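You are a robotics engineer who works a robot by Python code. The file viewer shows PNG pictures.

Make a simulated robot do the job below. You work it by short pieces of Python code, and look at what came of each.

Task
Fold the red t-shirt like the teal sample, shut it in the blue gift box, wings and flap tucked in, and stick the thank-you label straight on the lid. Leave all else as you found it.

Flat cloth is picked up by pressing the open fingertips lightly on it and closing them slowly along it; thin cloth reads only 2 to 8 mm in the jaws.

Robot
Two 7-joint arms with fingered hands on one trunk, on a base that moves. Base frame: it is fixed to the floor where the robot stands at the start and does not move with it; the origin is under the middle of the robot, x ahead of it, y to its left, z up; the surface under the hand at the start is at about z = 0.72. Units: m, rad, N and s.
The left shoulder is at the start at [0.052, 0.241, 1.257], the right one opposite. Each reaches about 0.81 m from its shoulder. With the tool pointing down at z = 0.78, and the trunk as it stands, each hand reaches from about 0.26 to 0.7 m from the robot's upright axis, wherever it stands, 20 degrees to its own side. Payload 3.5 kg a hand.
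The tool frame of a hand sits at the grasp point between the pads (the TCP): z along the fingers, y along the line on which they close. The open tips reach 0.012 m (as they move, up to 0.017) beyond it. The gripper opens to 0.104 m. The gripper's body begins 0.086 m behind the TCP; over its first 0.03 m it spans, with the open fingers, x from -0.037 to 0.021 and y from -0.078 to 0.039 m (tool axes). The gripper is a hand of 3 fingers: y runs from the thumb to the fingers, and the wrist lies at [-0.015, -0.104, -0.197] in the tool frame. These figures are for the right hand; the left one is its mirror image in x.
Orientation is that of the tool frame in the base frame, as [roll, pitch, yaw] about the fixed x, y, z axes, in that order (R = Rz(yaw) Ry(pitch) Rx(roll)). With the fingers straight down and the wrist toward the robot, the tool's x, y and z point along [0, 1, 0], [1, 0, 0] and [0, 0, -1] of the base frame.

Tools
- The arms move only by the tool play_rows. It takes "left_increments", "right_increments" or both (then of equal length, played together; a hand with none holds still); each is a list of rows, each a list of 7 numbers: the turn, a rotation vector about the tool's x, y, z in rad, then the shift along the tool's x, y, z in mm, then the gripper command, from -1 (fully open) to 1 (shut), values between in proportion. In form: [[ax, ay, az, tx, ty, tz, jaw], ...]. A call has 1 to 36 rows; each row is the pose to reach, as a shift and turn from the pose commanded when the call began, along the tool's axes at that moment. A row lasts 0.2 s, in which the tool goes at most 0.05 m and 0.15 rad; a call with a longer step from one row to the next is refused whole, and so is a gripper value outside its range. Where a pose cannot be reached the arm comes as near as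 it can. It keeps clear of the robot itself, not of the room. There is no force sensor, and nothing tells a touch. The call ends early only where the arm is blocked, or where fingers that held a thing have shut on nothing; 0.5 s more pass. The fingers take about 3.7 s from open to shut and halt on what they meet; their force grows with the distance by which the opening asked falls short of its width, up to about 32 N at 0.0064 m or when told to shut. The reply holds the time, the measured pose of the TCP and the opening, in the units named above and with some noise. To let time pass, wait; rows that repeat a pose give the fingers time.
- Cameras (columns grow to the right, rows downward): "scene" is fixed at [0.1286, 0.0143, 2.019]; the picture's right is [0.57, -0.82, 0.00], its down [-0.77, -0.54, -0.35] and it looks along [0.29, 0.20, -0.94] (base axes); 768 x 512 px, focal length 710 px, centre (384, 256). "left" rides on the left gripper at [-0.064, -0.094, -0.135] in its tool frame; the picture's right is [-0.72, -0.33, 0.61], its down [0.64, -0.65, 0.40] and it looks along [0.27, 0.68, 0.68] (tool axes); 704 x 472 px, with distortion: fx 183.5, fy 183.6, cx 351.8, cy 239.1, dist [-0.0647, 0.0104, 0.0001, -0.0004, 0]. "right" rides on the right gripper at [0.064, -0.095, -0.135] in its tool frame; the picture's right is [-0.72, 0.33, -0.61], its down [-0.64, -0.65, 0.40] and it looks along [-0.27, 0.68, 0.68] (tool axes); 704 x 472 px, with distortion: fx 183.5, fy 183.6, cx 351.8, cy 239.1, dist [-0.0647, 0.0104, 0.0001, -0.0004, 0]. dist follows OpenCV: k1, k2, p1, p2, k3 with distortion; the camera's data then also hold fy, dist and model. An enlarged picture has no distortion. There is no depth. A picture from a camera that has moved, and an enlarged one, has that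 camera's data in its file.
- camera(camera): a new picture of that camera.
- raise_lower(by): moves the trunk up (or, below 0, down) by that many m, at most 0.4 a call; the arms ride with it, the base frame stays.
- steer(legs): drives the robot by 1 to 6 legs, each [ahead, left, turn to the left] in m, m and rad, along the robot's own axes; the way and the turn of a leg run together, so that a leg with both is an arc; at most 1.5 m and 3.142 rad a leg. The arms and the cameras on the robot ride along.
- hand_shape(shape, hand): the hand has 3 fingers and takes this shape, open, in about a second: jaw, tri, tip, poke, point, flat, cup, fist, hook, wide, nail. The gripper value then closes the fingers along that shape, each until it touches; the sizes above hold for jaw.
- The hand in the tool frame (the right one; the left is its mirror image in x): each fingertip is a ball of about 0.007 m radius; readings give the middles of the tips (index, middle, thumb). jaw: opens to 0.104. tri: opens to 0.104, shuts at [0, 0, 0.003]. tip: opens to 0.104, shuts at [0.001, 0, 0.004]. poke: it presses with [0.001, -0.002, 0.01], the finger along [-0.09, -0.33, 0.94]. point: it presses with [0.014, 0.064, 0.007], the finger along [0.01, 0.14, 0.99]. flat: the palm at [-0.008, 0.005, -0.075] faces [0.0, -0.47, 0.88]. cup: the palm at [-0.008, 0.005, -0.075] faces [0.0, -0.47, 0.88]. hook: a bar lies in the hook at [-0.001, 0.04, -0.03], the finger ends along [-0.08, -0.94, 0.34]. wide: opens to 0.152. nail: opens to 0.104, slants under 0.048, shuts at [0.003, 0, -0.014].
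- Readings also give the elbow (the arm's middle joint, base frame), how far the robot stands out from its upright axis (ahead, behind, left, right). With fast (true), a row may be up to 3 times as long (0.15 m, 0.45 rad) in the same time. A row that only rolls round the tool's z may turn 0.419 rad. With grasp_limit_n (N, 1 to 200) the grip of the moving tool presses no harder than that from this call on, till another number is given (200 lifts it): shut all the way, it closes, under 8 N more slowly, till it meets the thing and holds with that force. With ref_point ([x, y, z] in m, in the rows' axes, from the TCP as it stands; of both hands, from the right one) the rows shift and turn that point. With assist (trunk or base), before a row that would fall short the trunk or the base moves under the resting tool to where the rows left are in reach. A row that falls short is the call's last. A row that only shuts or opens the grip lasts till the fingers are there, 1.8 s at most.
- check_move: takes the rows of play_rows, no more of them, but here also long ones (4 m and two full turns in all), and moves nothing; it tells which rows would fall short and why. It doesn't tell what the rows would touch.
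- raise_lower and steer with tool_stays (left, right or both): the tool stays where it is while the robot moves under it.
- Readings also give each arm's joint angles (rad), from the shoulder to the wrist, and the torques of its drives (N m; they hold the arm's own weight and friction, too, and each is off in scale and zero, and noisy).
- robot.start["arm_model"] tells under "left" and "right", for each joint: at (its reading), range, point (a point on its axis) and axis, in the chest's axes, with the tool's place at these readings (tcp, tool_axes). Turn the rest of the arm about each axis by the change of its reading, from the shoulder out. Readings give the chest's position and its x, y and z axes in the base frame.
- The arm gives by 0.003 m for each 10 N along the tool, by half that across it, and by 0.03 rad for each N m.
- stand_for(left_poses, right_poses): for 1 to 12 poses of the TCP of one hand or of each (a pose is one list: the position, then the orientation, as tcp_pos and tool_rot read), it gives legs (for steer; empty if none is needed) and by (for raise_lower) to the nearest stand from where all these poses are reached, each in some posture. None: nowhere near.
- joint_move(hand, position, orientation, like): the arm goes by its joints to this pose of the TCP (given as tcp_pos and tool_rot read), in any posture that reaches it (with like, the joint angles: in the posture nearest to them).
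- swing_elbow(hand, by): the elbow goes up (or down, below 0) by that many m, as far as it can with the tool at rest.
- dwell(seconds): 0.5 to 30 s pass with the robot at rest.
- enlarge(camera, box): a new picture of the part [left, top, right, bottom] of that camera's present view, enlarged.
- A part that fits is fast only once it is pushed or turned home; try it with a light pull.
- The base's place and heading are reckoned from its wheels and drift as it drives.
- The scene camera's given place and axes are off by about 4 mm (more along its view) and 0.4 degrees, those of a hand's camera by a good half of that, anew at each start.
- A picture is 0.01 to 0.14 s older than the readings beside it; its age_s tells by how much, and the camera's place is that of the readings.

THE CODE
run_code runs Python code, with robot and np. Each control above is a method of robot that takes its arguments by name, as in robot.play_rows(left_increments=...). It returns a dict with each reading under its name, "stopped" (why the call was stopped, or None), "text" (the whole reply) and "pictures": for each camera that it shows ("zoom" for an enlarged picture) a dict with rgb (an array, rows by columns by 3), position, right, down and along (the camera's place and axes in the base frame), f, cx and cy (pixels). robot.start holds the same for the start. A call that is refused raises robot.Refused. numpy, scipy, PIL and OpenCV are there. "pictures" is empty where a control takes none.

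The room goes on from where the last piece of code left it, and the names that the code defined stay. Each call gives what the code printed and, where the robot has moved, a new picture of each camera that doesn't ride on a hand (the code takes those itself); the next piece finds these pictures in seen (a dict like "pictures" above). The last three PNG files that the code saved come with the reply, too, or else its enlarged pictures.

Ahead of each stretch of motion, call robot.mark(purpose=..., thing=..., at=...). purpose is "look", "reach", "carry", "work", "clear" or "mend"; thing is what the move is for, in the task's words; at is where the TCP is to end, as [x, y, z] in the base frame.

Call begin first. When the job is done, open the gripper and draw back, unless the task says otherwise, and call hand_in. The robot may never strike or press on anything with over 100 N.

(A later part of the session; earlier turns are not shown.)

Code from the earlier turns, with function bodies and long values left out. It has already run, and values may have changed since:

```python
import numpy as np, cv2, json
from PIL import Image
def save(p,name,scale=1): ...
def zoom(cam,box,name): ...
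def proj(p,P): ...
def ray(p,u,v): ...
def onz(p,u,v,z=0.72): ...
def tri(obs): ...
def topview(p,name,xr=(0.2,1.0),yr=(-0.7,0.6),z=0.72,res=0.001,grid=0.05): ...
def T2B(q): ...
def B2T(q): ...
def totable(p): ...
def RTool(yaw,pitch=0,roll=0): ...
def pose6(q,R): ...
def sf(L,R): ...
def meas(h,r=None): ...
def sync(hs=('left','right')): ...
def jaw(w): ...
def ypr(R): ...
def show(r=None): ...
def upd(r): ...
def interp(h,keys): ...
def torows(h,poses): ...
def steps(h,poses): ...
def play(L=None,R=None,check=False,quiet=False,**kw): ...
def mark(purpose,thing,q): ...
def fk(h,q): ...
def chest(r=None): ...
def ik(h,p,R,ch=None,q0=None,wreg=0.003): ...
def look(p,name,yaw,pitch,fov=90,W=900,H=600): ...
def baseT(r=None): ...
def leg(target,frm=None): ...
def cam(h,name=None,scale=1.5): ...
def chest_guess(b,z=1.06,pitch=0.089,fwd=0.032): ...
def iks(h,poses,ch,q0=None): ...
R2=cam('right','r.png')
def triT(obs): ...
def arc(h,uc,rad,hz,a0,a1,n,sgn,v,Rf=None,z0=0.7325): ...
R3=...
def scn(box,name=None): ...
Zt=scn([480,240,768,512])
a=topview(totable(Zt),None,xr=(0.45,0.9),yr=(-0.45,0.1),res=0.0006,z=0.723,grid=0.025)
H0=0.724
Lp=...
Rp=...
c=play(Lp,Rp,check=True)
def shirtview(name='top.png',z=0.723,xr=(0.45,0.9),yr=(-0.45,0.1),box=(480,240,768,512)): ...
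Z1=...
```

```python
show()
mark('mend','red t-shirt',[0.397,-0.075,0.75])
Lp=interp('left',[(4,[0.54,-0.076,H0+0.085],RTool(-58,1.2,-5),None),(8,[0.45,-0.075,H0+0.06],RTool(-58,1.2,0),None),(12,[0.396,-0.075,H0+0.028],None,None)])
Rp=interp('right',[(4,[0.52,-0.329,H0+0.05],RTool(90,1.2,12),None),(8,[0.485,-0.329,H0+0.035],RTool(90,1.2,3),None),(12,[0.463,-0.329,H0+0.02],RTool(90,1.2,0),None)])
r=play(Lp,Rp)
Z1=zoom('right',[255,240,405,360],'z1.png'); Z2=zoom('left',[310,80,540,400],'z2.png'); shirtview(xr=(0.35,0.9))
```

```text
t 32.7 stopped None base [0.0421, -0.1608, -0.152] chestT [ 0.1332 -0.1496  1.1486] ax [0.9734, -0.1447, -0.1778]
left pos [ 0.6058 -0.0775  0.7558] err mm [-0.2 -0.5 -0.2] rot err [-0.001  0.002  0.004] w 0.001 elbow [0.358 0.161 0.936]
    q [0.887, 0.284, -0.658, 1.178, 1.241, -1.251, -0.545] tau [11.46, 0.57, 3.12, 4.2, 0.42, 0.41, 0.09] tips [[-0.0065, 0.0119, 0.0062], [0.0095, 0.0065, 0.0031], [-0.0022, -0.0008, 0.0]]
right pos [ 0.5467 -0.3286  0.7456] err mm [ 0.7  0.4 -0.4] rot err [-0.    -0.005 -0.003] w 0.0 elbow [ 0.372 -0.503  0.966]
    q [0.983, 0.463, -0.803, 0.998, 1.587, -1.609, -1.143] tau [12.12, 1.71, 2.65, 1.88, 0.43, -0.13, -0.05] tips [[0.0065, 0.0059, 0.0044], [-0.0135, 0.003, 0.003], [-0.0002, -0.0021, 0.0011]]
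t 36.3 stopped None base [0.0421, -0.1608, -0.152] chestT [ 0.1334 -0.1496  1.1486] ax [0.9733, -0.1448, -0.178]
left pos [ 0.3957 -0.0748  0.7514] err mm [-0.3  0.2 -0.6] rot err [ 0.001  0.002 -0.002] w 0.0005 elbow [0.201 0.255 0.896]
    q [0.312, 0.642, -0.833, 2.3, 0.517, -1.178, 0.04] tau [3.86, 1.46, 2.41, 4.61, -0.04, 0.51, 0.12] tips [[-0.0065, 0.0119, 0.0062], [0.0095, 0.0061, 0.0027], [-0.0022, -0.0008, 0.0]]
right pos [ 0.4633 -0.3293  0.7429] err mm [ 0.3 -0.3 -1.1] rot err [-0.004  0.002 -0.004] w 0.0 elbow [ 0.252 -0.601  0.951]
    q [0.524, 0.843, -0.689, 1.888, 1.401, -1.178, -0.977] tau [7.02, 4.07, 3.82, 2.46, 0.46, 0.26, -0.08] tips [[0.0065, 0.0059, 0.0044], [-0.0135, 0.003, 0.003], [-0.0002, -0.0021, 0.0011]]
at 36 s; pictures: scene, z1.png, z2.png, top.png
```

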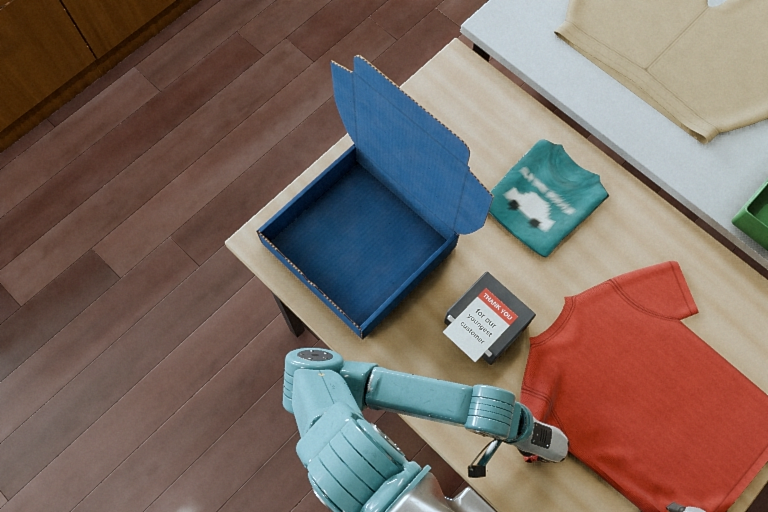

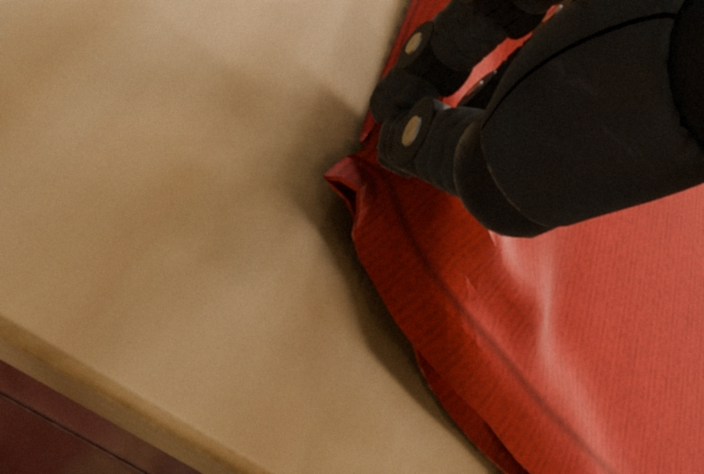

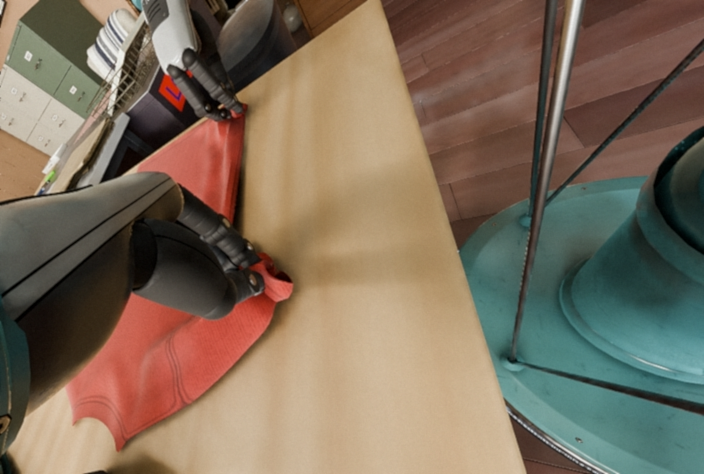

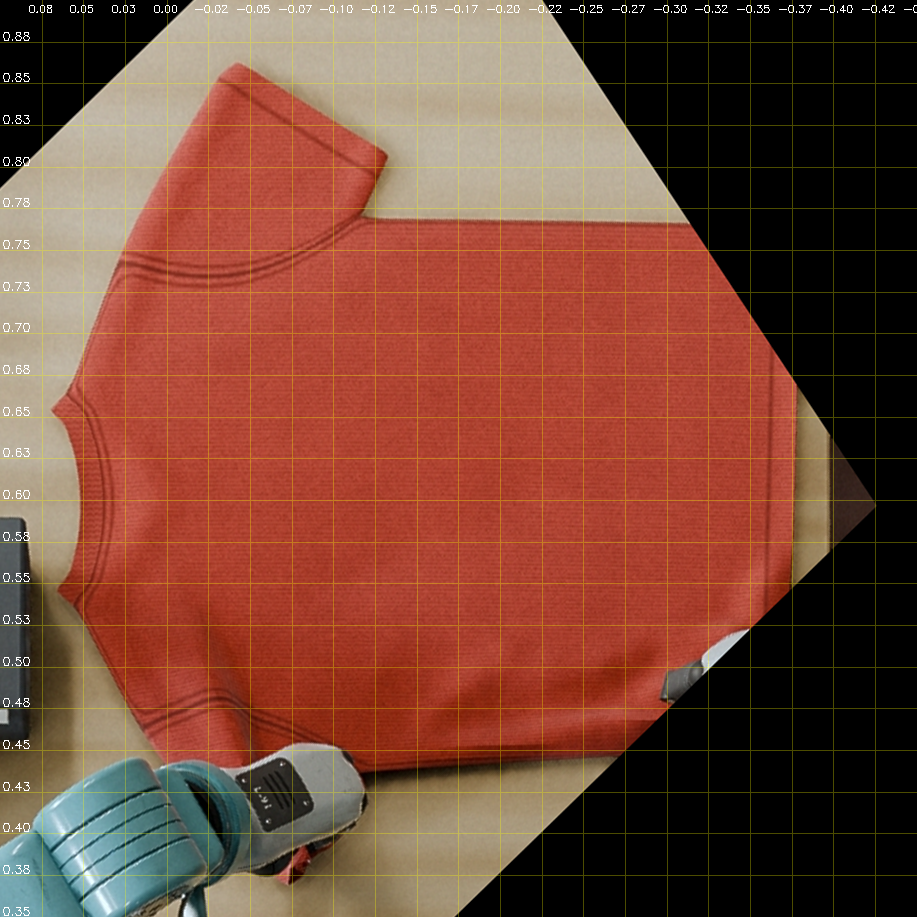

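```python
mark('work','red t-shirt',[0.62,-0.076,0.745])
Lp=interp('left',[(4,[0.45,-0.075,H0+0.055],RTool(-58,1.2,-4),None),(9,[0.535,-0.076,H0+0.058],RTool(-58,1.2,-12),None),(14,[0.596,-0.076,H0+0.035],RTool(-58,1.2,-20),None)])
Rp=interp('right',[(4,[0.48,-0.329,H0+0.03],RTool(90,1.2,6),None),(9,[0.516,-0.329,H0+0.032],RTool(90,1.2,16),None),(14,[0.546,-0.329,H0+0.022],RTool(90,1.2,24),None)])
r=play(Lp,Rp)
Z1=zoom('right',[255,240,405,360],'z1.png'); Z2=zoom('left',[310,80,540,400],'z2.png'); shirtview(xr=(0.45,0.9))
```

```text
t 39.7 stopped None base [0.0421, -0.1608, -0.152] chestT [ 0.1332 -0.1496  1.1486] ax [0.9734, -0.1448, -0.1778]
left pos [ 0.5959 -0.0765  0.7584] err mm [-0.1 -0.5 -0.6] rot err [-0.     0.002  0.   ] w 0.0005 elbow [0.352 0.172 0.935]
    q [0.873, 0.326, -0.695, 1.251, 1.262, -1.234, -0.496] tau [11.05, 0.76, 3.23, 4.12, 0.38, 0.44, 0.09] tips [[-0.0065, 0.0119, 0.0062], [0.0095, 0.0061, 0.0027], [-0.0018, -0.0022, -0.0003]]
right pos [ 0.5462 -0.3289  0.7461] err mm [0.2 0.1 0.1] rot err [ 0.001 -0.009 -0.002] w 0.0 elbow [ 0.371 -0.504  0.964]
    q [0.976, 0.464, -0.791, 1.012, 1.576, -1.611, -1.138] tau [11.96, 2.03, 3.21, 2.14, 0.49, 0.02, -0.09] tips [[0.0065, 0.0059, 0.0044], [-0.0135, 0.003, 0.003], [-0.0008, -0.0022, 0.0016]]
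at 40 s; pictures: scene, z1.png, z2.png, top.png
```

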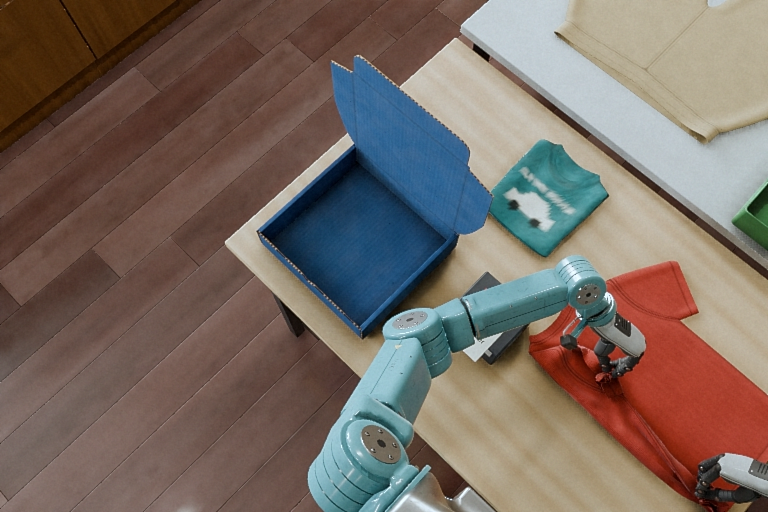

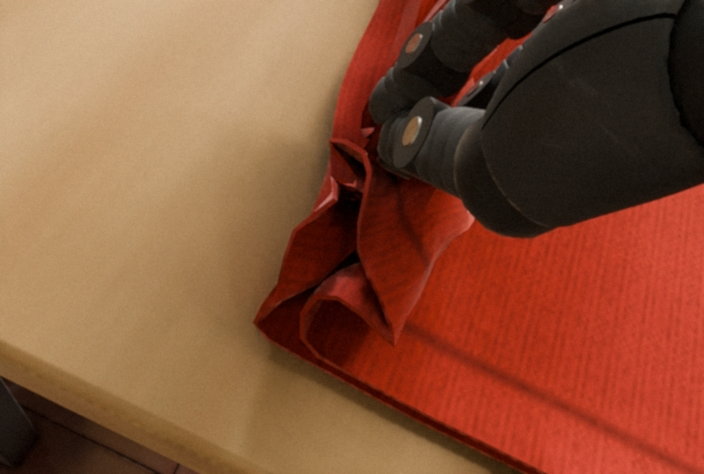

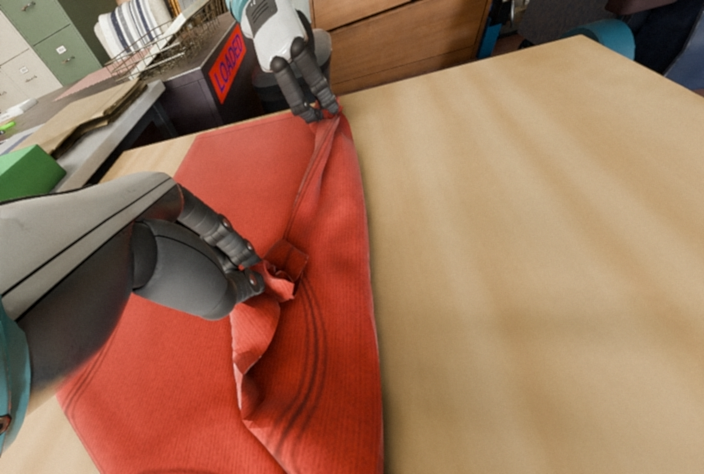

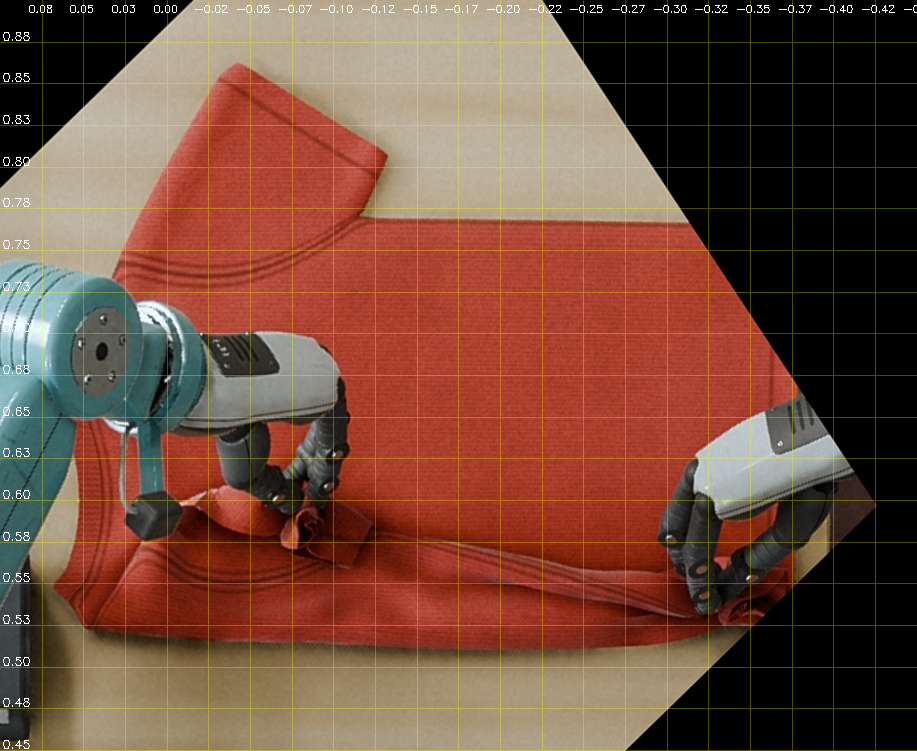

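```python
print('hem fold',B2T(onz(Z1,254,322,0.724)))
mark('work','red t-shirt',[0.613,-0.076,0.742])
Lp=interp('left',[(3,[0.614,-0.076,0.743],RTool(-58,1.2,-22),None)])
Rp=interp('right',[(3,[0.552,-0.329,0.743],RTool(90,1.2,26),None)])
r=play(Lp,Rp,quiet=True)
mark('clear','red t-shirt',[0.64,-0.076,0.80])
Lp=interp('left',[(7,None,None,jaw(0.040)),(10,[0.632,-0.076,0.762],RTool(-58,1.2,-16),None),(13,[0.645,-0.076,0.80],RTool(-55,1.2,-5),None)])
Rp=interp('right',[(7,[0.552,-0.343,0.743],None,jaw(0.036)),(10,[0.572,-0.343,0.756],RTool(90,1.2,18),None),(13,[0.59,-0.343,0.80],RTool(90,1.2,5),None)])
r=play(Lp,Rp)
L4=cam('left'); R4=cam('right')
Z1=zoom('right',[255,200,455,380],'z1.png'); Z2=zoom('left',[310,80,540,400],'z2.png'); shirtview(xr=(0.45,0.9))
```

```text
hem fold [ 0.5314 -0.3787  0.724 ]
t 44.7 stopped None base [0.0421, -0.1608, -0.152] chestT [ 0.1335 -0.1496  1.1484] ax [0.9733, -0.1447, -0.1782]
left pos [ 0.6446 -0.076   0.7992] err mm [-0.4 -0.  -0.8] rot err [ 0.006 -0.002  0.002] w 0.0387 elbow [0.371 0.172 0.954]
    q [0.969, 0.325, -0.752, 1.354, 1.038, -1.194, -0.36] tau [12.59, 0.1, 3.85, 3.44, 0.35, 0.55, 0.02] tips [[-0.006, 0.0271, 0.0047], [0.0108, 0.0271, 0.0038], [0.0002, -0.028, 0.003]]
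right pos [ 0.5906 -0.3426  0.7994] err mm [ 0.6  0.4 -0.6] rot err [-0.003 -0.007 -0.004] w 0.0366 elbow [ 0.358 -0.545  0.98 ]
    q [0.979, 0.613, -0.744, 1.319, 1.541, -1.463, -1.129] tau [11.31, 2.15, 4.49, 2.07, 0.65, 0.15, -0.08] tips [[0.0064, 0.0244, 0.0038], [-0.0104, 0.0249, 0.0038], [-0.0002, -0.0258, 0.003]]
at 45 s; pictures: scene, z1.png, z2.png, top.png
```

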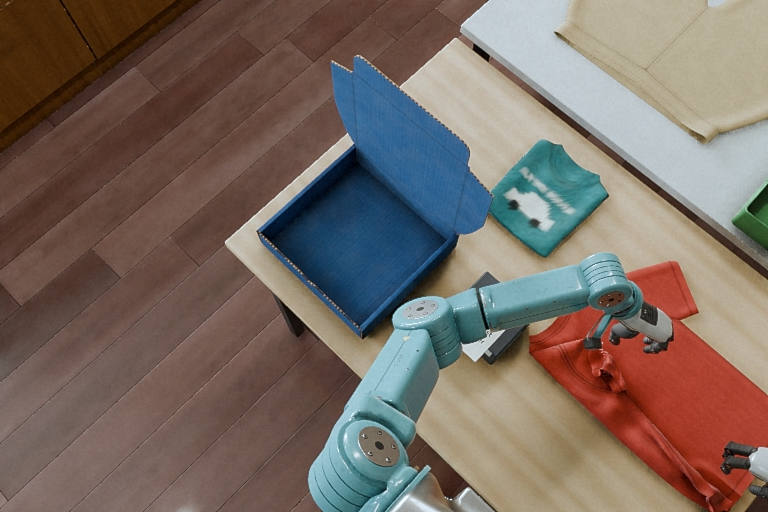

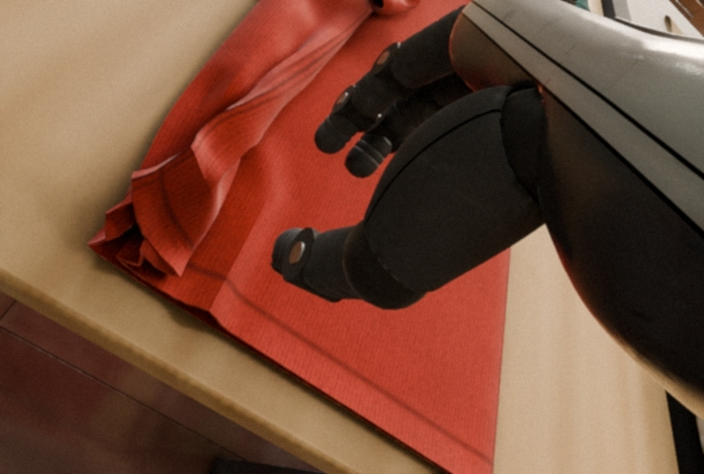

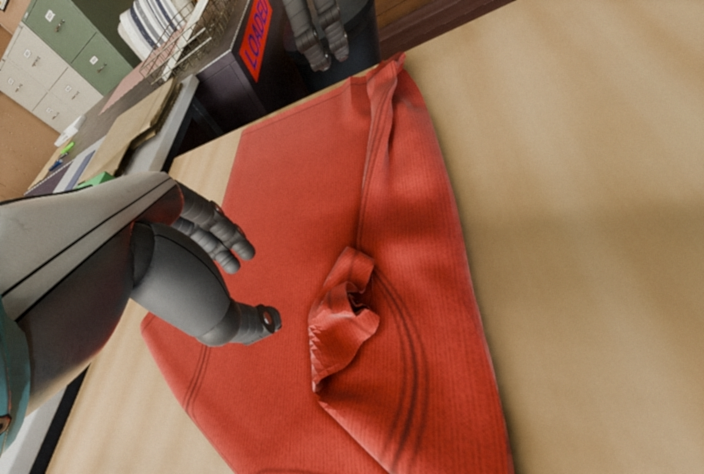

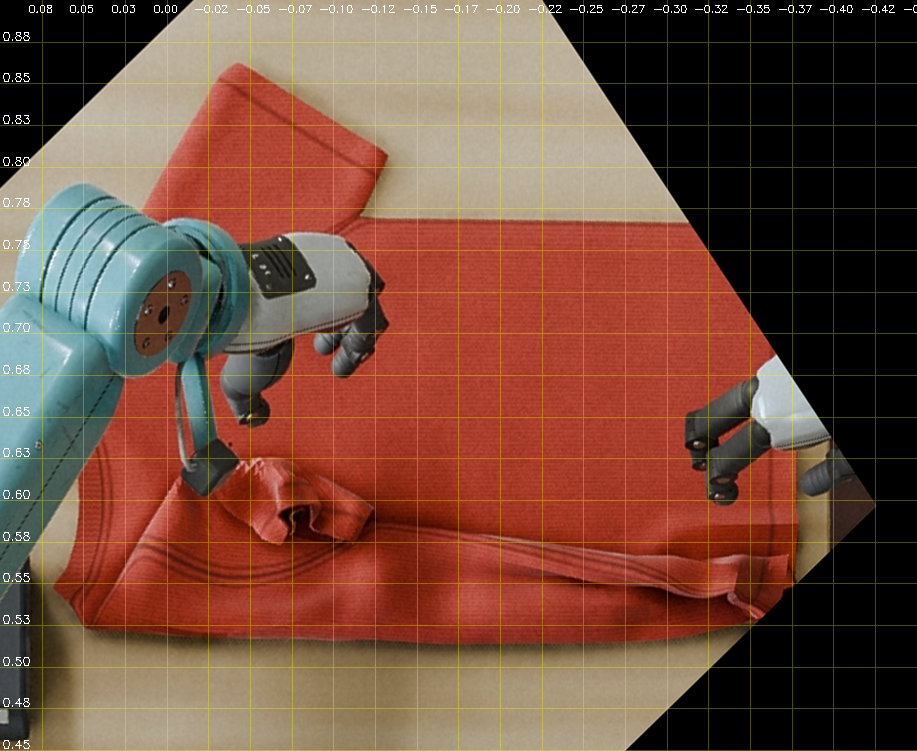

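```python
Zs1=scn([570,325,650,405],'z1.png'); Zl1=zoom('left',[395,200,500,320],'z2.png'); Zr1=zoom('right',[300,130,400,230],'z3.png')
```

```text
at 45 s; pictures: z1.png, z2.png, z3.png
```

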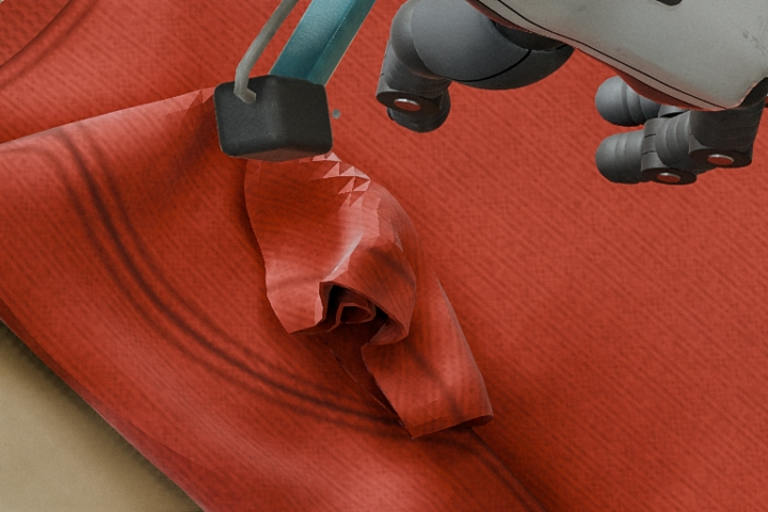

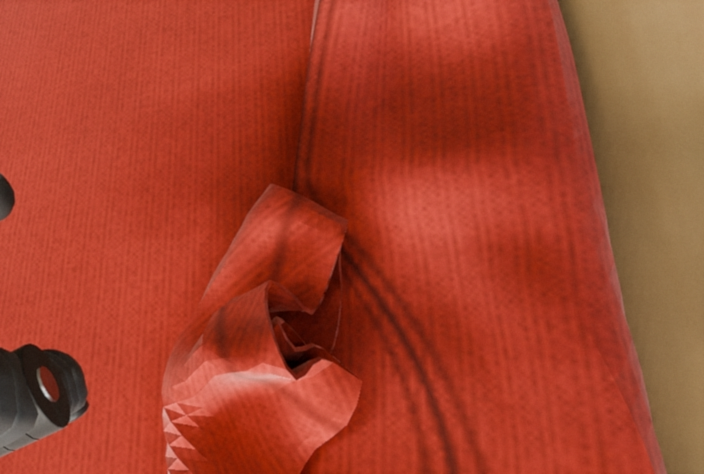

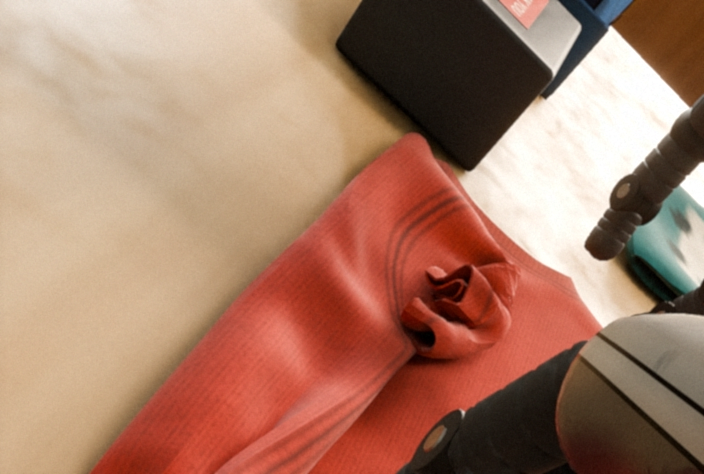

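```python
print(triT([(Zl1,346,220),(Zr1,402,315)]),triT([(Zl1,346,220),(Zs1,413,437)]))
print(triT([(Zl1,361,381),(Zr1,428,272)]),triT([(Zl1,361,381),(Zs1,290,333)]))
print(triT([(Zl1,268,282),(Zr1,472,265)]))
print('armpit',triT([(Zl1,297,192),(Zr1,413,352)]))
```

```text
(array([ 0.5757, -0.1179,  0.735 ]), [[-2.3, -0.0], [-1.1, -0.7]]) (array([ 0.5711, -0.1122,  0.7425]), [[13.0, 7.1], [12.8, -3.5]])
(array([ 0.5755, -0.073 ,  0.7343]), [[-5.1, -0.6], [-1.9, -1.4]]) (array([ 0.5729, -0.0709,  0.7309]), [[9.0, 11.2], [11.8, 1.3]])
(array([ 0.5887, -0.0901,  0.7612]), [[6.8, 0.5], [3.1, 1.8]])
armpit (array([ 0.589 , -0.1297,  0.732 ]), [[-1.7, -0.0], [-0.9, -0.5]])
at 45 s; pictures: none, as the robot has not moved
```

```python
mark('work','red t-shirt',[0.70,-0.083,0.75])
Rs=RTool(-72,1.2,0)
Lp=interp('left',[(4,[0.57,-0.083,0.785],Rs,jaw(0.030)),(7,[0.553,-0.083,0.748],None,None),(10,[0.59,-0.083,0.7445],None,None),(14,[0.64,-0.083,0.740],RTool(-66,1.2,4),None),(17,[0.675,-0.08,0.741],RTool(-60,1.2,8),None),(21,[0.69,-0.08,0.785],RTool(-55,1.2,10),None)])
c=play(Lp,None,check=True)
if 'every row is in reach' in c['text']:
    r=play(Lp)
    L4=cam('left'); R4=cam('right','r.png')
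    Z2=zoom('left',[310,80,560,400],'z2.png'); shirtview(xr=(0.45,0.9))
```

```text
left max step [0.025 0.077] rows 21
every row is in reach
left fingertips at the last pose, as now bent (base frame): [[0.675, -0.216, 0.78], [0.691, -0.209, 0.783], [0.657, -0.164, 0.781]]
t 49.5 stopped None base [0.0421, -0.1608, -0.152] chestT [ 0.1335 -0.1497  1.1484] ax [0.9733, -0.1447, -0.1782]
left pos [ 0.6901 -0.0799  0.7843] err mm [ 0.1  0.1 -0.7] rot err [-0.001 -0.001  0.002] w 0.0282 elbow [0.378 0.149 0.954]
    q [0.99, 0.253, -0.812, 1.281, 0.784, -1.056, -0.389] tau [12.49, -1.21, 3.61, 3.69, 0.09, 0.6, 0.07] tips [[-0.0065, 0.0219, 0.0035], [0.0109, 0.0213, 0.0045], [-0.0001, -0.0221, 0.003]]
right pos [ 0.5904 -0.3426  0.7995] err mm [ 0.4  0.4 -0.5] rot err [-0.003 -0.003 -0.004] w 0.0366 elbow [ 0.359 -0.545  0.98 ]
    q [0.979, 0.611, -0.744, 1.318, 1.545, -1.464, -1.129] tau [11.62, 2.58, 4.24, 2.5, 0.5, 0.17, -0.06] tips [[0.0064, 0.0244, 0.0038], [-0.0104, 0.0249, 0.0038], [-0.0002, -0.0258, 0.003]]
at 49 s; pictures: scene, r.png, z2.png, top.png
```

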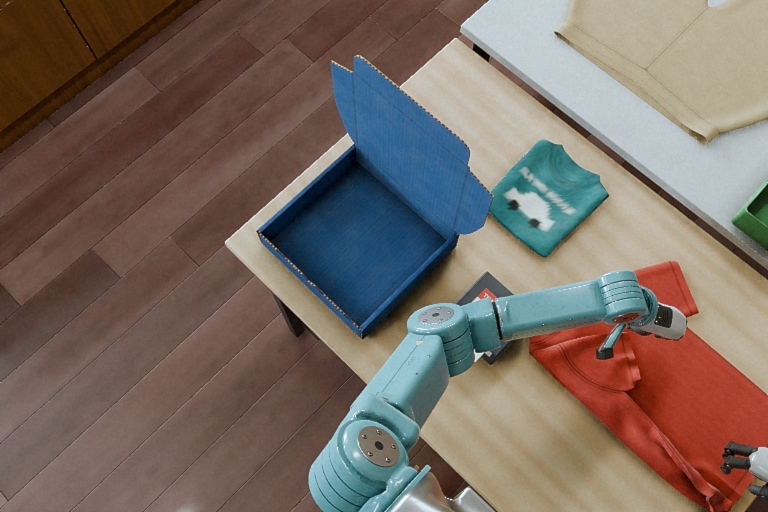

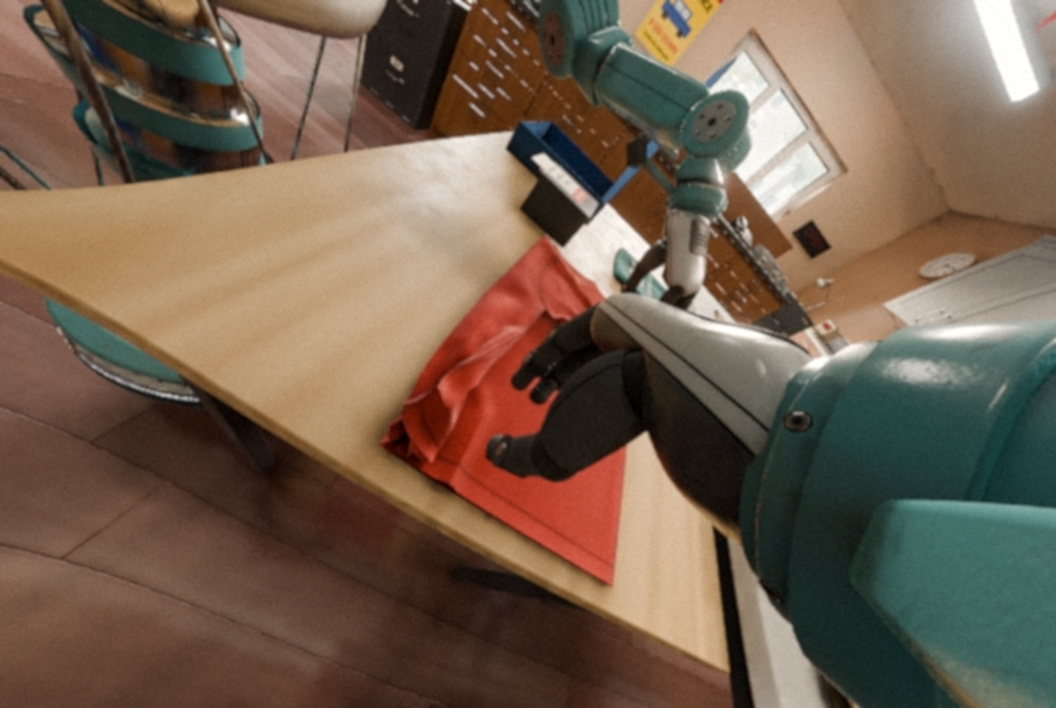

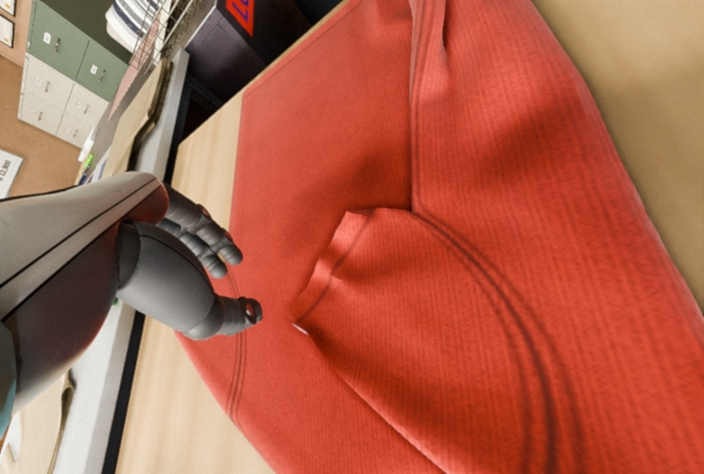

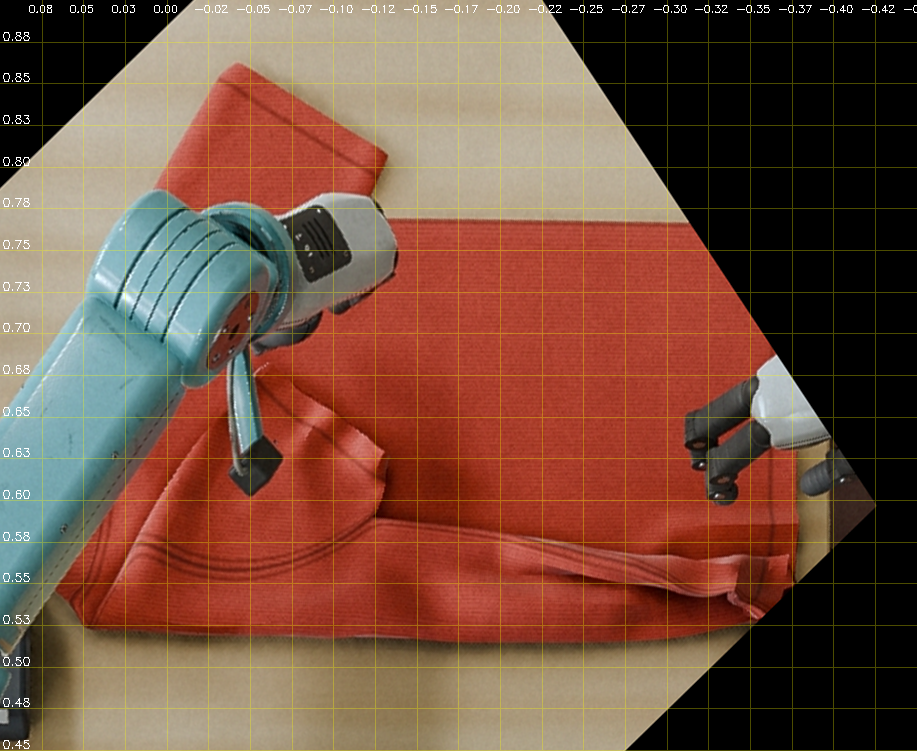

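```python
Zr1=zoom('right',[245,225,335,335],'z1.png'); Zs1=scn([660,432,768,512],'z2.png'); Zl1=zoom('left',[400,50,540,170],'z3.png')
```

```text
at 49 s; pictures: z1.png, z2.png, z3.png
```

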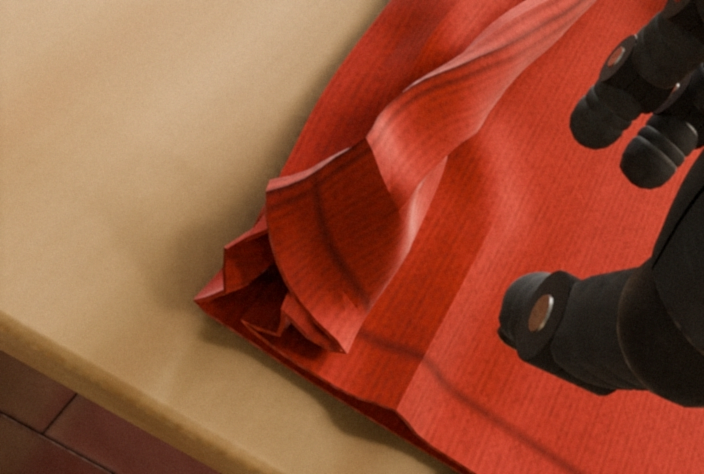

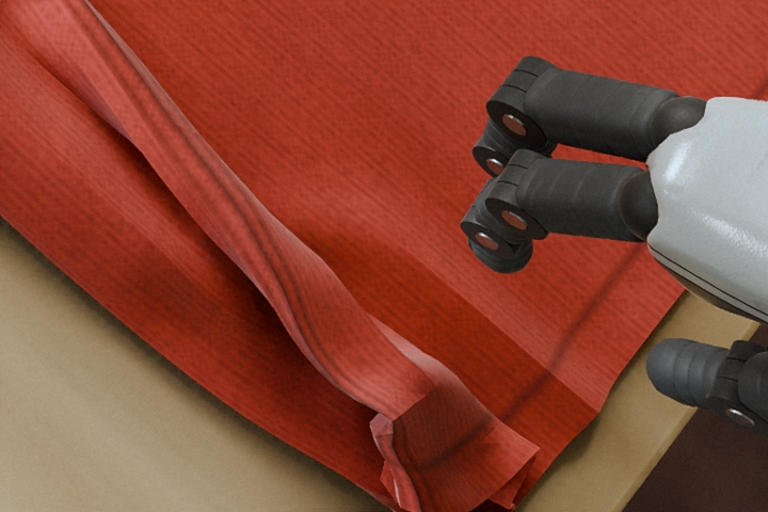

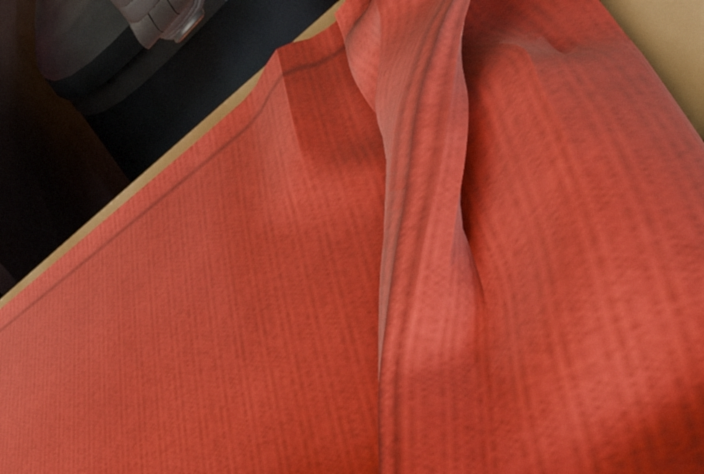

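```python
print('kink',triT([(Zr1,367,140),(Zs1,393,421)]))
print('hem crest',triT([(Zr1,346,353),(Zs1,540,448)]))
print('ridge',triT([(Zr1,396,412),(Zs1,600,412),(Zl1,277,49)]))
for z in (0.735,0.745,0.755): print(z,'corner',B2T(onz(Zr1,267,181,z)),'kink',B2T(onz(Zr1,367,140,z)),B2T(onz(Zs1,393,421,z)))
print('fold',B2T(onz(Zr1,194,298,0.723)),B2T(onz(Zr1,224,248,0.735)))
# body clearance
for P,px in ((R2,[(460,62),(365,45)]),(R4,[(362,36),(325,36)])):
    print(B2T(P['position']))
print('rod tops',triT([(R2,460/1.5,66/1.5),(R4,362/1.5,36/1.5)]))
print('rod low',[B2T(onz(R2,412/1.5,196/1.5,z)) for z in(0.5,0.6)],[B2T(onz(R4,349/1.5,150/1.5,z)) for z in (0.5,0.6)])
VR=look(R4,'v2.png',140,-20,70)
```

```text
kink (array([ 0.5398, -0.3328,  0.7486]), [[-9.2, -2.1], [3.4, -8.6]])
hem crest (array([ 0.5697, -0.3727,  0.7235]), [[-8.3, -1.7], [3.5, -7.2]])
ridge (array([ 0.5867, -0.3792,  0.7335]), [[-4.0, -10.2], [17.3, -2.3], [4.6, 3.3]])
0.735 corner [ 0.5284 -0.3503  0.735 ] kink [ 0.5424 -0.3238  0.735 ] [ 0.5419 -0.3374  0.735 ]
0.745 corner [ 0.5289 -0.3548  0.745 ] kink [ 0.5421 -0.3296  0.745 ] [ 0.5386 -0.3345  0.745 ]
0.755 corner [ 0.5294 -0.3593  0.755 ] kink [ 0.5419 -0.3355  0.755 ] [ 0.5354 -0.3316  0.755 ]
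fold [ 0.5326 -0.3796  0.723 ] [ 0.5309 -0.3702  0.735 ]
[ 0.3976 -0.4468  0.9058]
[ 0.5381 -0.4412  0.9367]
rod tops (array([ 0.1867, -0.0132,  0.7889]), [[1.0, -2.7], [-0.4, 3.0]])
rod low [array([0.1433, 0.1012, 0.5   ]), array([ 0.206 , -0.0338,  0.6   ])] [array([0.0212, 0.1963, 0.5   ]), array([0.1395, 0.0503, 0.6   ])]
at 49 s; pictures: v2.png
```

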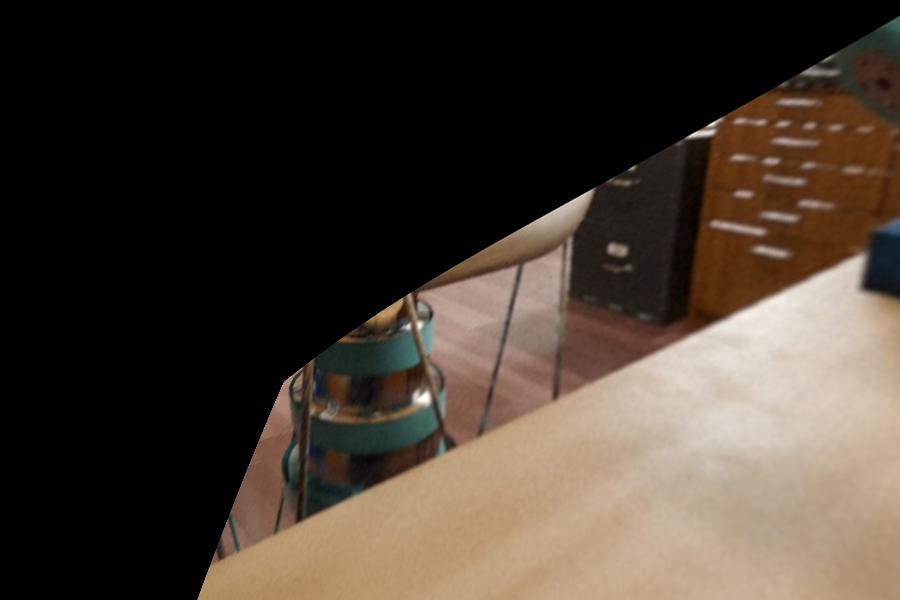

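```python
mark('work','red t-shirt',[0.63,-0.338,0.75])
Rp=interp('right',[(4,[0.525,-0.338,0.785],RTool(90,1.2,0),jaw(0.028)),(7,[0.505,-0.338,0.749],None,None),(10,[0.535,-0.338,0.746],None,None),(14,[0.575,-0.338,0.743],None,None),(17,[0.612,-0.338,0.744],None,None),(21,[0.635,-0.338,0.79],RTool(88,1.2,-5),jaw(0.034))])
c=play(None,Rp,check=True)
if 'every row is in reach' in c['text']:
    r=play(None,Rp)
    R4=cam('right')
    Z1=zoom('right',[225,180,455,400],'z1.png'); shirtview(xr=(0.45,0.9))
    topview(totable(R4),'topR.png',xr=(0.45,0.85),yr=(-0.45,-0.1),res=0.0006,z=0.723,grid=0.025)
def chest_at(b,z):
    pitch=0.089+(1.2587-z)*0.81; return chest_guess(b,z,pitch,0.002+0.36*np.sin(pitch))
for b,z in (([0.068,-0.151,0.01],1.02),([0.068,-0.151,0.01],0.98),([0.10,-0.151,0.01],1.06),([0.12,-0.151,0.01],1.10)):
  ch=chest_at(b,z); print(b,z)
  iks('left',[([0.825,-0.07,0.733],RTool(-30)),([0.825,-0.07,0.733],RTool(-60,0,15)),([0.825,-0.07,0.733],RTool(-90,0,25)),([0.60,-0.07,0.745],RTool(-60,0,30))],ch)
  iks('right',[([0.755,-0.345,0.733],RTool(90,0,0)),([0.755,-0.345,0.733],RTool(90,0,-20)),([0.65,-0.33,0.745],RTool(90,0,-50))],ch)
```

```text
right max step [0.021 0.024] rows 21
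every row is in reach
right fingertips at the last pose, as now bent (base frame): [[0.572, -0.409, 0.786], [0.589, -0.412, 0.788], [0.568, -0.46, 0.786]]
t 54.2 stopped None base [0.0421, -0.1608, -0.152] chestT [ 0.1335 -0.1497  1.1484] ax [0.9733, -0.1448, -0.1783]
left pos [ 0.69  -0.08   0.784] err mm [-0. -0. -1.] rot err [ 0.001 -0.001  0.004] w 0.0282 elbow [0.378 0.149 0.954]
    q [0.99, 0.253, -0.812, 1.279, 0.784, -1.056, -0.391] tau [12.65, -0.68, 3.68, 3.98, 0.07, 0.6, 0.08] tips [[-0.0065, 0.0219, 0.0035], [0.0109, 0.0213, 0.0045], [-0.0001, -0.0221, 0.003]]
right pos [ 0.6355 -0.3385  0.7899] err mm [ 0.5 -0.5 -0.1] rot err [-0.002  0.003 -0.005] w 0.0339 elbow [ 0.364 -0.532  0.976]
    q [0.983, 0.562, -0.717, 1.253, 1.443, -1.337, -1.223] tau [12.22, 1.73, 4.04, 2.22, 0.56, 0.21, -0.08] tips [[0.0054, 0.0236, 0.0043], [-0.0113, 0.0234, 0.0038], [-0.0007, -0.0249, 0.0035]]
[0.068, -0.151, 0.01] 1.02
l [ 0.825 -0.07   0.733] q [ 1.47  0.02 -0.72  0.63  0.77 -1.04 -0.17] e 0.000 0.001 elbow [0.48 0.08 0.92]
l [ 0.825 -0.07   0.733] q [ 1.46  0.04 -0.73  0.66  0.93 -1.04 -0.82] e 0.000 0.000 elbow [0.47 0.09 0.92]
l [ 0.825 -0.07   0.733] q [ 1.51  0.01 -0.6   0.44  1.17 -1.11 -1.64] e 0.000 0.001 elbow [0.48 0.08 0.94]
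l [ 0.6   -0.07   0.745] q [ 0.6   0.06 -0.48  2.17  0.16 -1.61 -0.63] e 0.000 0.001 elbow [0.3  0.1  0.74]
r [ 0.755 -0.345  0.733] q [ 1.62  0.19 -0.75  0.24  1.42 -1.52 -1.61] e 0.002 0.012 elbow [ 0.49 -0.43  0.97]
r [ 0.755 -0.345  0.733] q [ 1.26  0.49 -0.67  1.12  1.36 -1.31 -1.39] e 0.000 0.001 elbow [ 0.43 -0.51  0.88]
r [ 0.65  -0.33   0.745] q [ 0.57  0.72 -0.38  2.07  0.97 -0.93 -1.24] e 0.000 0.000 elbow [ 0.29 -0.58  0.8 ]
[0.068, -0.151, 0.01] 0.98
l [ 0.825 -0.07   0.733] q [ 1.5   0.07 -0.7   0.83  0.74 -1.19 -0.08] e 0.000 0.000 elbow [0.49 0.1  0.88]
l [ 0.825 -0.07   0.733] q [ 1.49  0.1  -0.73  0.85  0.91 -1.16 -0.7 ] e 0.000 0.000 elbow [0.49 0.1  0.88]
l [ 0.825 -0.07   0.733] q [ 1.51  0.1  -0.64  0.73  1.16 -1.21 -1.44] e 0.000 0.000 elbow [0.49 0.11 0.88]
l [ 0.6   -0.07   0.745] q [ 0.79  0.17 -0.58  2.25  0.27 -1.73 -0.43] e 0.000 0.001 elbow [0.36 0.13 0.72]
r [ 0.755 -0.345  0.733] q [ 1.6   0.31 -0.74  0.59  1.44 -1.61 -1.4 ] e 0.000 0.001 elbow [ 0.49 -0.46  0.91]
r [ 0.755 -0.345  0.733] q [ 1.32  0.53 -0.65  1.24  1.37 -1.37 -1.28] e 0.000 0.000 elbow [ 0.44 -0.53  0.85]
r [ 0.65  -0.33   0.745] q [ 0.66  0.76 -0.35  2.17  0.99 -1.01 -1.14] e 0.000 0.000 elbow [ 0.31 -0.59  0.77]
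[0.1, -0.151, 0.01] 1.06
l [ 0.825 -0.07   0.733] q [ 1.3   0.07 -0.72  0.8   0.71 -1.03 -0.11] e 0.000 0.000 elbow [0.48 0.1  0.92]
l [ 0.825 -0.07   0.733] q [ 1.3   0.1  -0.76  0.82  0.9  -1.   -0.75] e 0.000 0.000 elbow [0.48 0.1  0.92]
l [ 0.825 -0.07   0.733] q [ 1.32  0.09 -0.66  0.67  1.18 -1.08 -1.55] e 0.000 0.001 elbow [0.48 0.1  0.93]
l [ 0.6   -0.07   0.745] q [ 0.43  0.1  -0.51  2.19  0.11 -1.48 -0.64] e 0.000 0.001 elbow [0.29 0.11 0.76]
r [ 0.755 -0.345  0.733] q [ 1.41  0.3  -0.75  0.55  1.43 -1.49 -1.5 ] e 0.000 0.001 elbow [ 0.49 -0.46  0.96]
r [ 0.755 -0.345  0.733] q [ 1.11  0.52 -0.67  1.21  1.35 -1.24 -1.39] e 0.000 0.000 elbow [ 0.43 -0.52  0.9 ]
r [ 0.65  -0.33   0.745] q [ 0.4   0.72 -0.38  2.07  0.93 -0.82 -1.29] e 0.000 0.000 elbow [ 0.28 -0.58  0.83]
[0.12, -0.151, 0.01] 1.1
l [ 0.825 -0.07   0.733] q [ 1.21  0.07 -0.74  0.78  0.7  -0.95 -0.12] e 0.000 0.000 elbow [0.48 0.09 0.95]
l [ 0.825 -0.07   0.733] q [ 1.21  0.1  -0.78  0.79  0.9  -0.92 -0.78] e 0.000 0.000 elbow [0.48 0.1  0.95]
l [ 0.825 -0.07   0.733] q [ 1.23  0.08 -0.67  0.63  1.19 -1.01 -1.62] e 0.000 0.001 elbow [0.49 0.1  0.96]
l [ 0.6   -0.07   0.745] q [ 0.24  0.02 -0.44  2.14  0.04 -1.34 -0.77] e 0.000 0.001 elbow [0.25 0.09 0.79]
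r [ 0.755 -0.345  0.733] q [ 1.31  0.29 -0.75  0.52  1.43 -1.43 -1.56] e 0.000 0.001 elbow [ 0.49 -0.45  0.98]
r [ 0.755 -0.345  0.733] q [ 1.01  0.52 -0.68  1.18  1.35 -1.17 -1.45] e 0.000 0.000 elbow [ 0.43 -0.52  0.92]
r [ 0.65  -0.33   0.745] q [ 0.29  0.69 -0.39  2.01  0.92 -0.73 -1.38] e 0.000 0.000 elbow [ 0.27 -0.57  0.86]
at 54 s; pictures: scene, z1.png, top.png, topR.png
```

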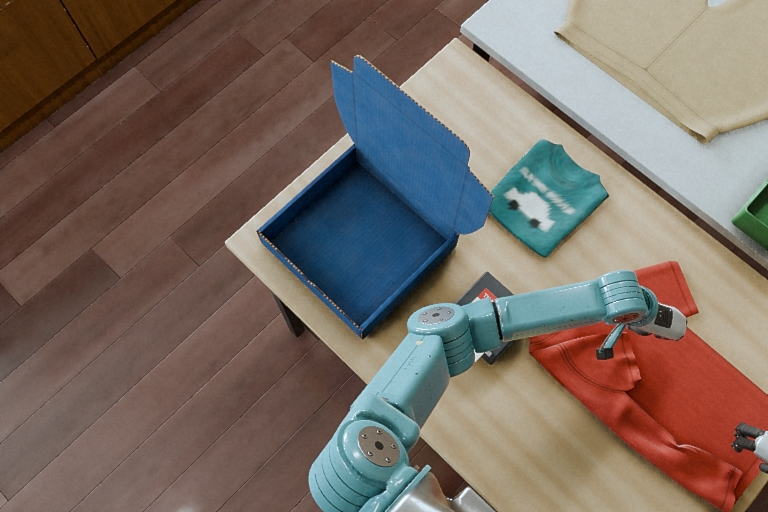

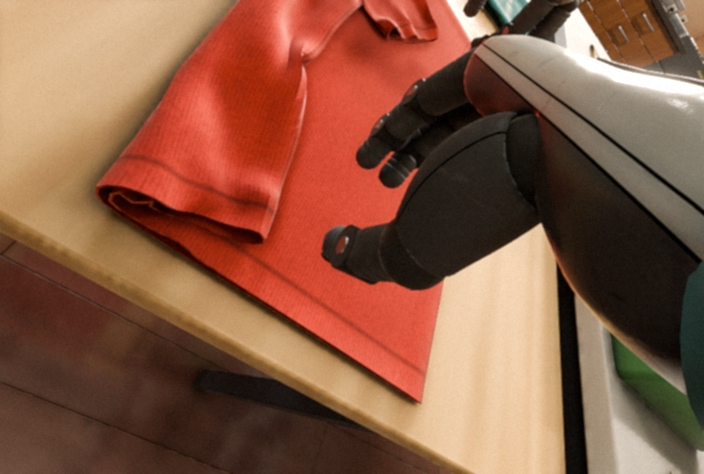

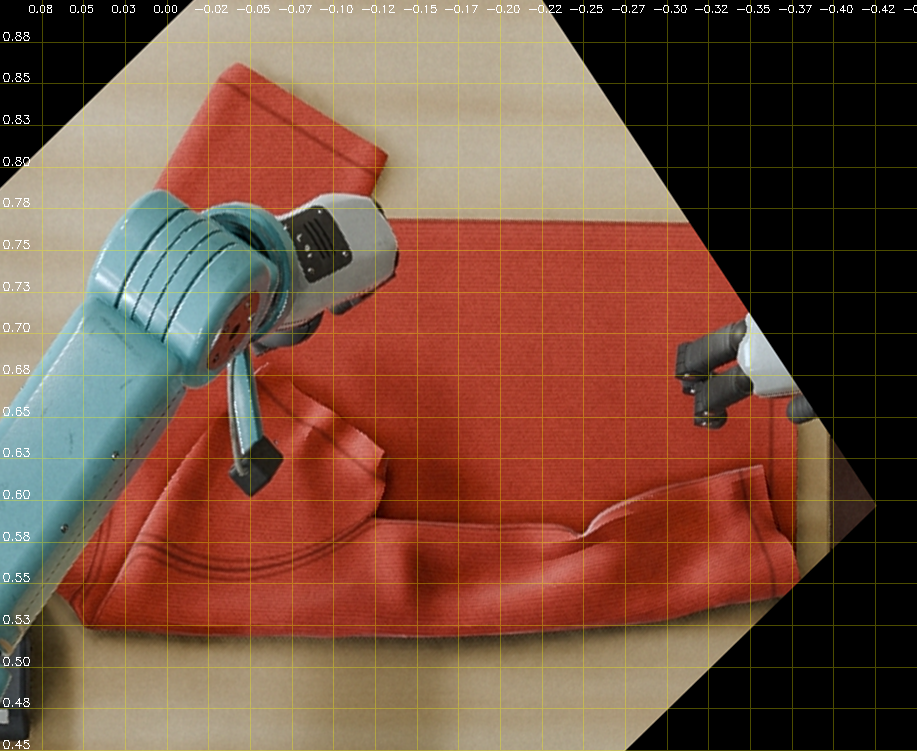

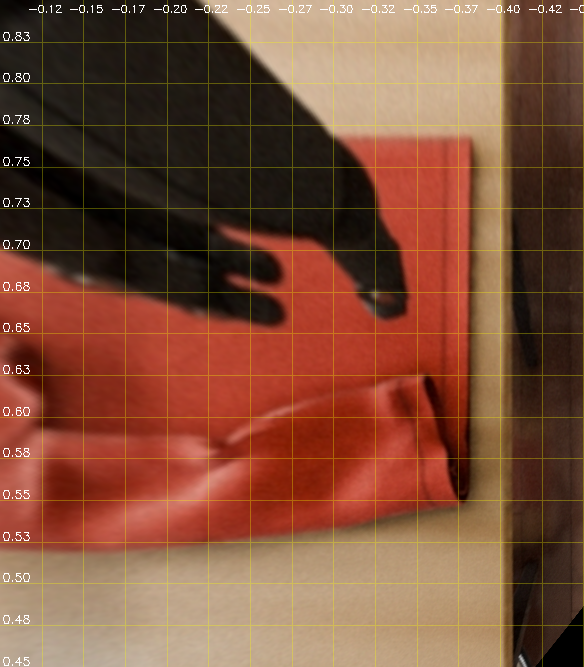

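```python
RLf=RTool(-75,3,20); RRf=RTool(90,2.2,-12)
ch=chest_at([0.068,-0.151,0.01],1.035)
iks('left',[([0.77,-0.066,0.77],RLf),([0.82,-0.066,0.732],RLf)],ch); iks('right',[([0.705,-0.345,0.77],RRf),([0.755,-0.345,0.732],RRf)],ch)
Lp=interp('left',[(6,[0.775,-0.066,0.885],RLf,jaw(0.042))]); Rp=interp('right',[(6,[0.705,-0.345,0.885],RRf,jaw(0.038))])
c=play(Lp,Rp,check=True)
if 'every row is in reach' in c['text']:
    mark('reach','red t-shirt',[0.82,-0.066,0.735])
    play(Lp,Rp,quiet=True)
    r=upd(robot.raise_lower(by=-0.114)); sync(); show()
    L5=cam('left'); R5=cam('right','r.png')
    a=topview(totable(L5),None,xr=(0.65,0.9),yr=(-0.2,0.1),res=0.0005,z=0.723,grid=0.025)
    b=topview(totable(R5),None,xr=(0.65,0.9),yr=(-0.45,-0.2),res=0.0005,z=0.723,grid=0.025)
    Image.fromarray(np.hstack([a[:500],b[:500]])).save('top.png')
```

```text
l [ 0.77  -0.066  0.77 ] q [ 1.28  0.26 -0.73  1.17  1.05 -1.16 -0.9 ] e 0.000 0.000 elbow [0.44 0.15 0.89]
l [ 0.82  -0.066  0.732] q [ 1.41  0.07 -0.69  0.62  1.13 -1.01 -1.25] e 0.000 0.001 elbow [0.47 0.1  0.92]
r [ 0.705 -0.345  0.77 ] q [ 1.23  0.57 -0.66  1.28  1.46 -1.43 -1.22] e 0.000 0.000 elbow [ 0.42 -0.54  0.9 ]
r [ 0.755 -0.345  0.732] q [ 1.35  0.39 -0.69  0.82  1.43 -1.38 -1.49] e 0.000 0.000 elbow [ 0.45 -0.49  0.91]
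left max step [0.022 0.064] rows 6
right max step [0.02  0.021] rows 6
every row is in reach
left fingertips at the last pose, as now bent (base frame): [[0.753, -0.212, 0.88], [0.768, -0.21, 0.885], [0.753, -0.168, 0.88]]
right fingertips at the last pose, as now bent (base frame): [[0.64, -0.428, 0.881], [0.656, -0.431, 0.884], [0.637, -0.477, 0.881]]
t 57.8 stopped None base [0.042, -0.1608, -0.152] chestT [ 0.1779 -0.1492  1.0351] ax [0.9427, -0.1402, -0.3027]
left pos [ 0.775  -0.0663  0.7719] err mm [0. 0. 0.] rot err [0. 0. 0.] w 0.0406 elbow [0.45  0.141 0.875]
    q [1.258, 0.204, -0.599, 1.22, 0.939, -1.241, -0.92] tau [13.7, -0.19, 3.14, 3.78, 0.33, 0.72, 0.04] tips [[-0.0064, 0.028, 0.0043], [0.0111, 0.028, 0.0039], [0.0002, -0.0289, 0.0032]]
right pos [ 0.7048 -0.3457  0.7729] err mm [0. 0. 0.] rot err [0. 0. 0.] w 0.0376 elbow [ 0.422 -0.523  0.872]
    q [1.164, 0.515, -0.468, 1.367, 1.328, -1.539, -1.196] tau [12.21, 1.29, 3.21, 2.6, 0.44, 0.53, -0.08] tips [[0.0062, 0.0262, 0.0038], [-0.0113, 0.0253, 0.0035], [-0.0007, -0.0262, 0.0026]]
at 58 s; pictures: scene, r.png, top.png
```

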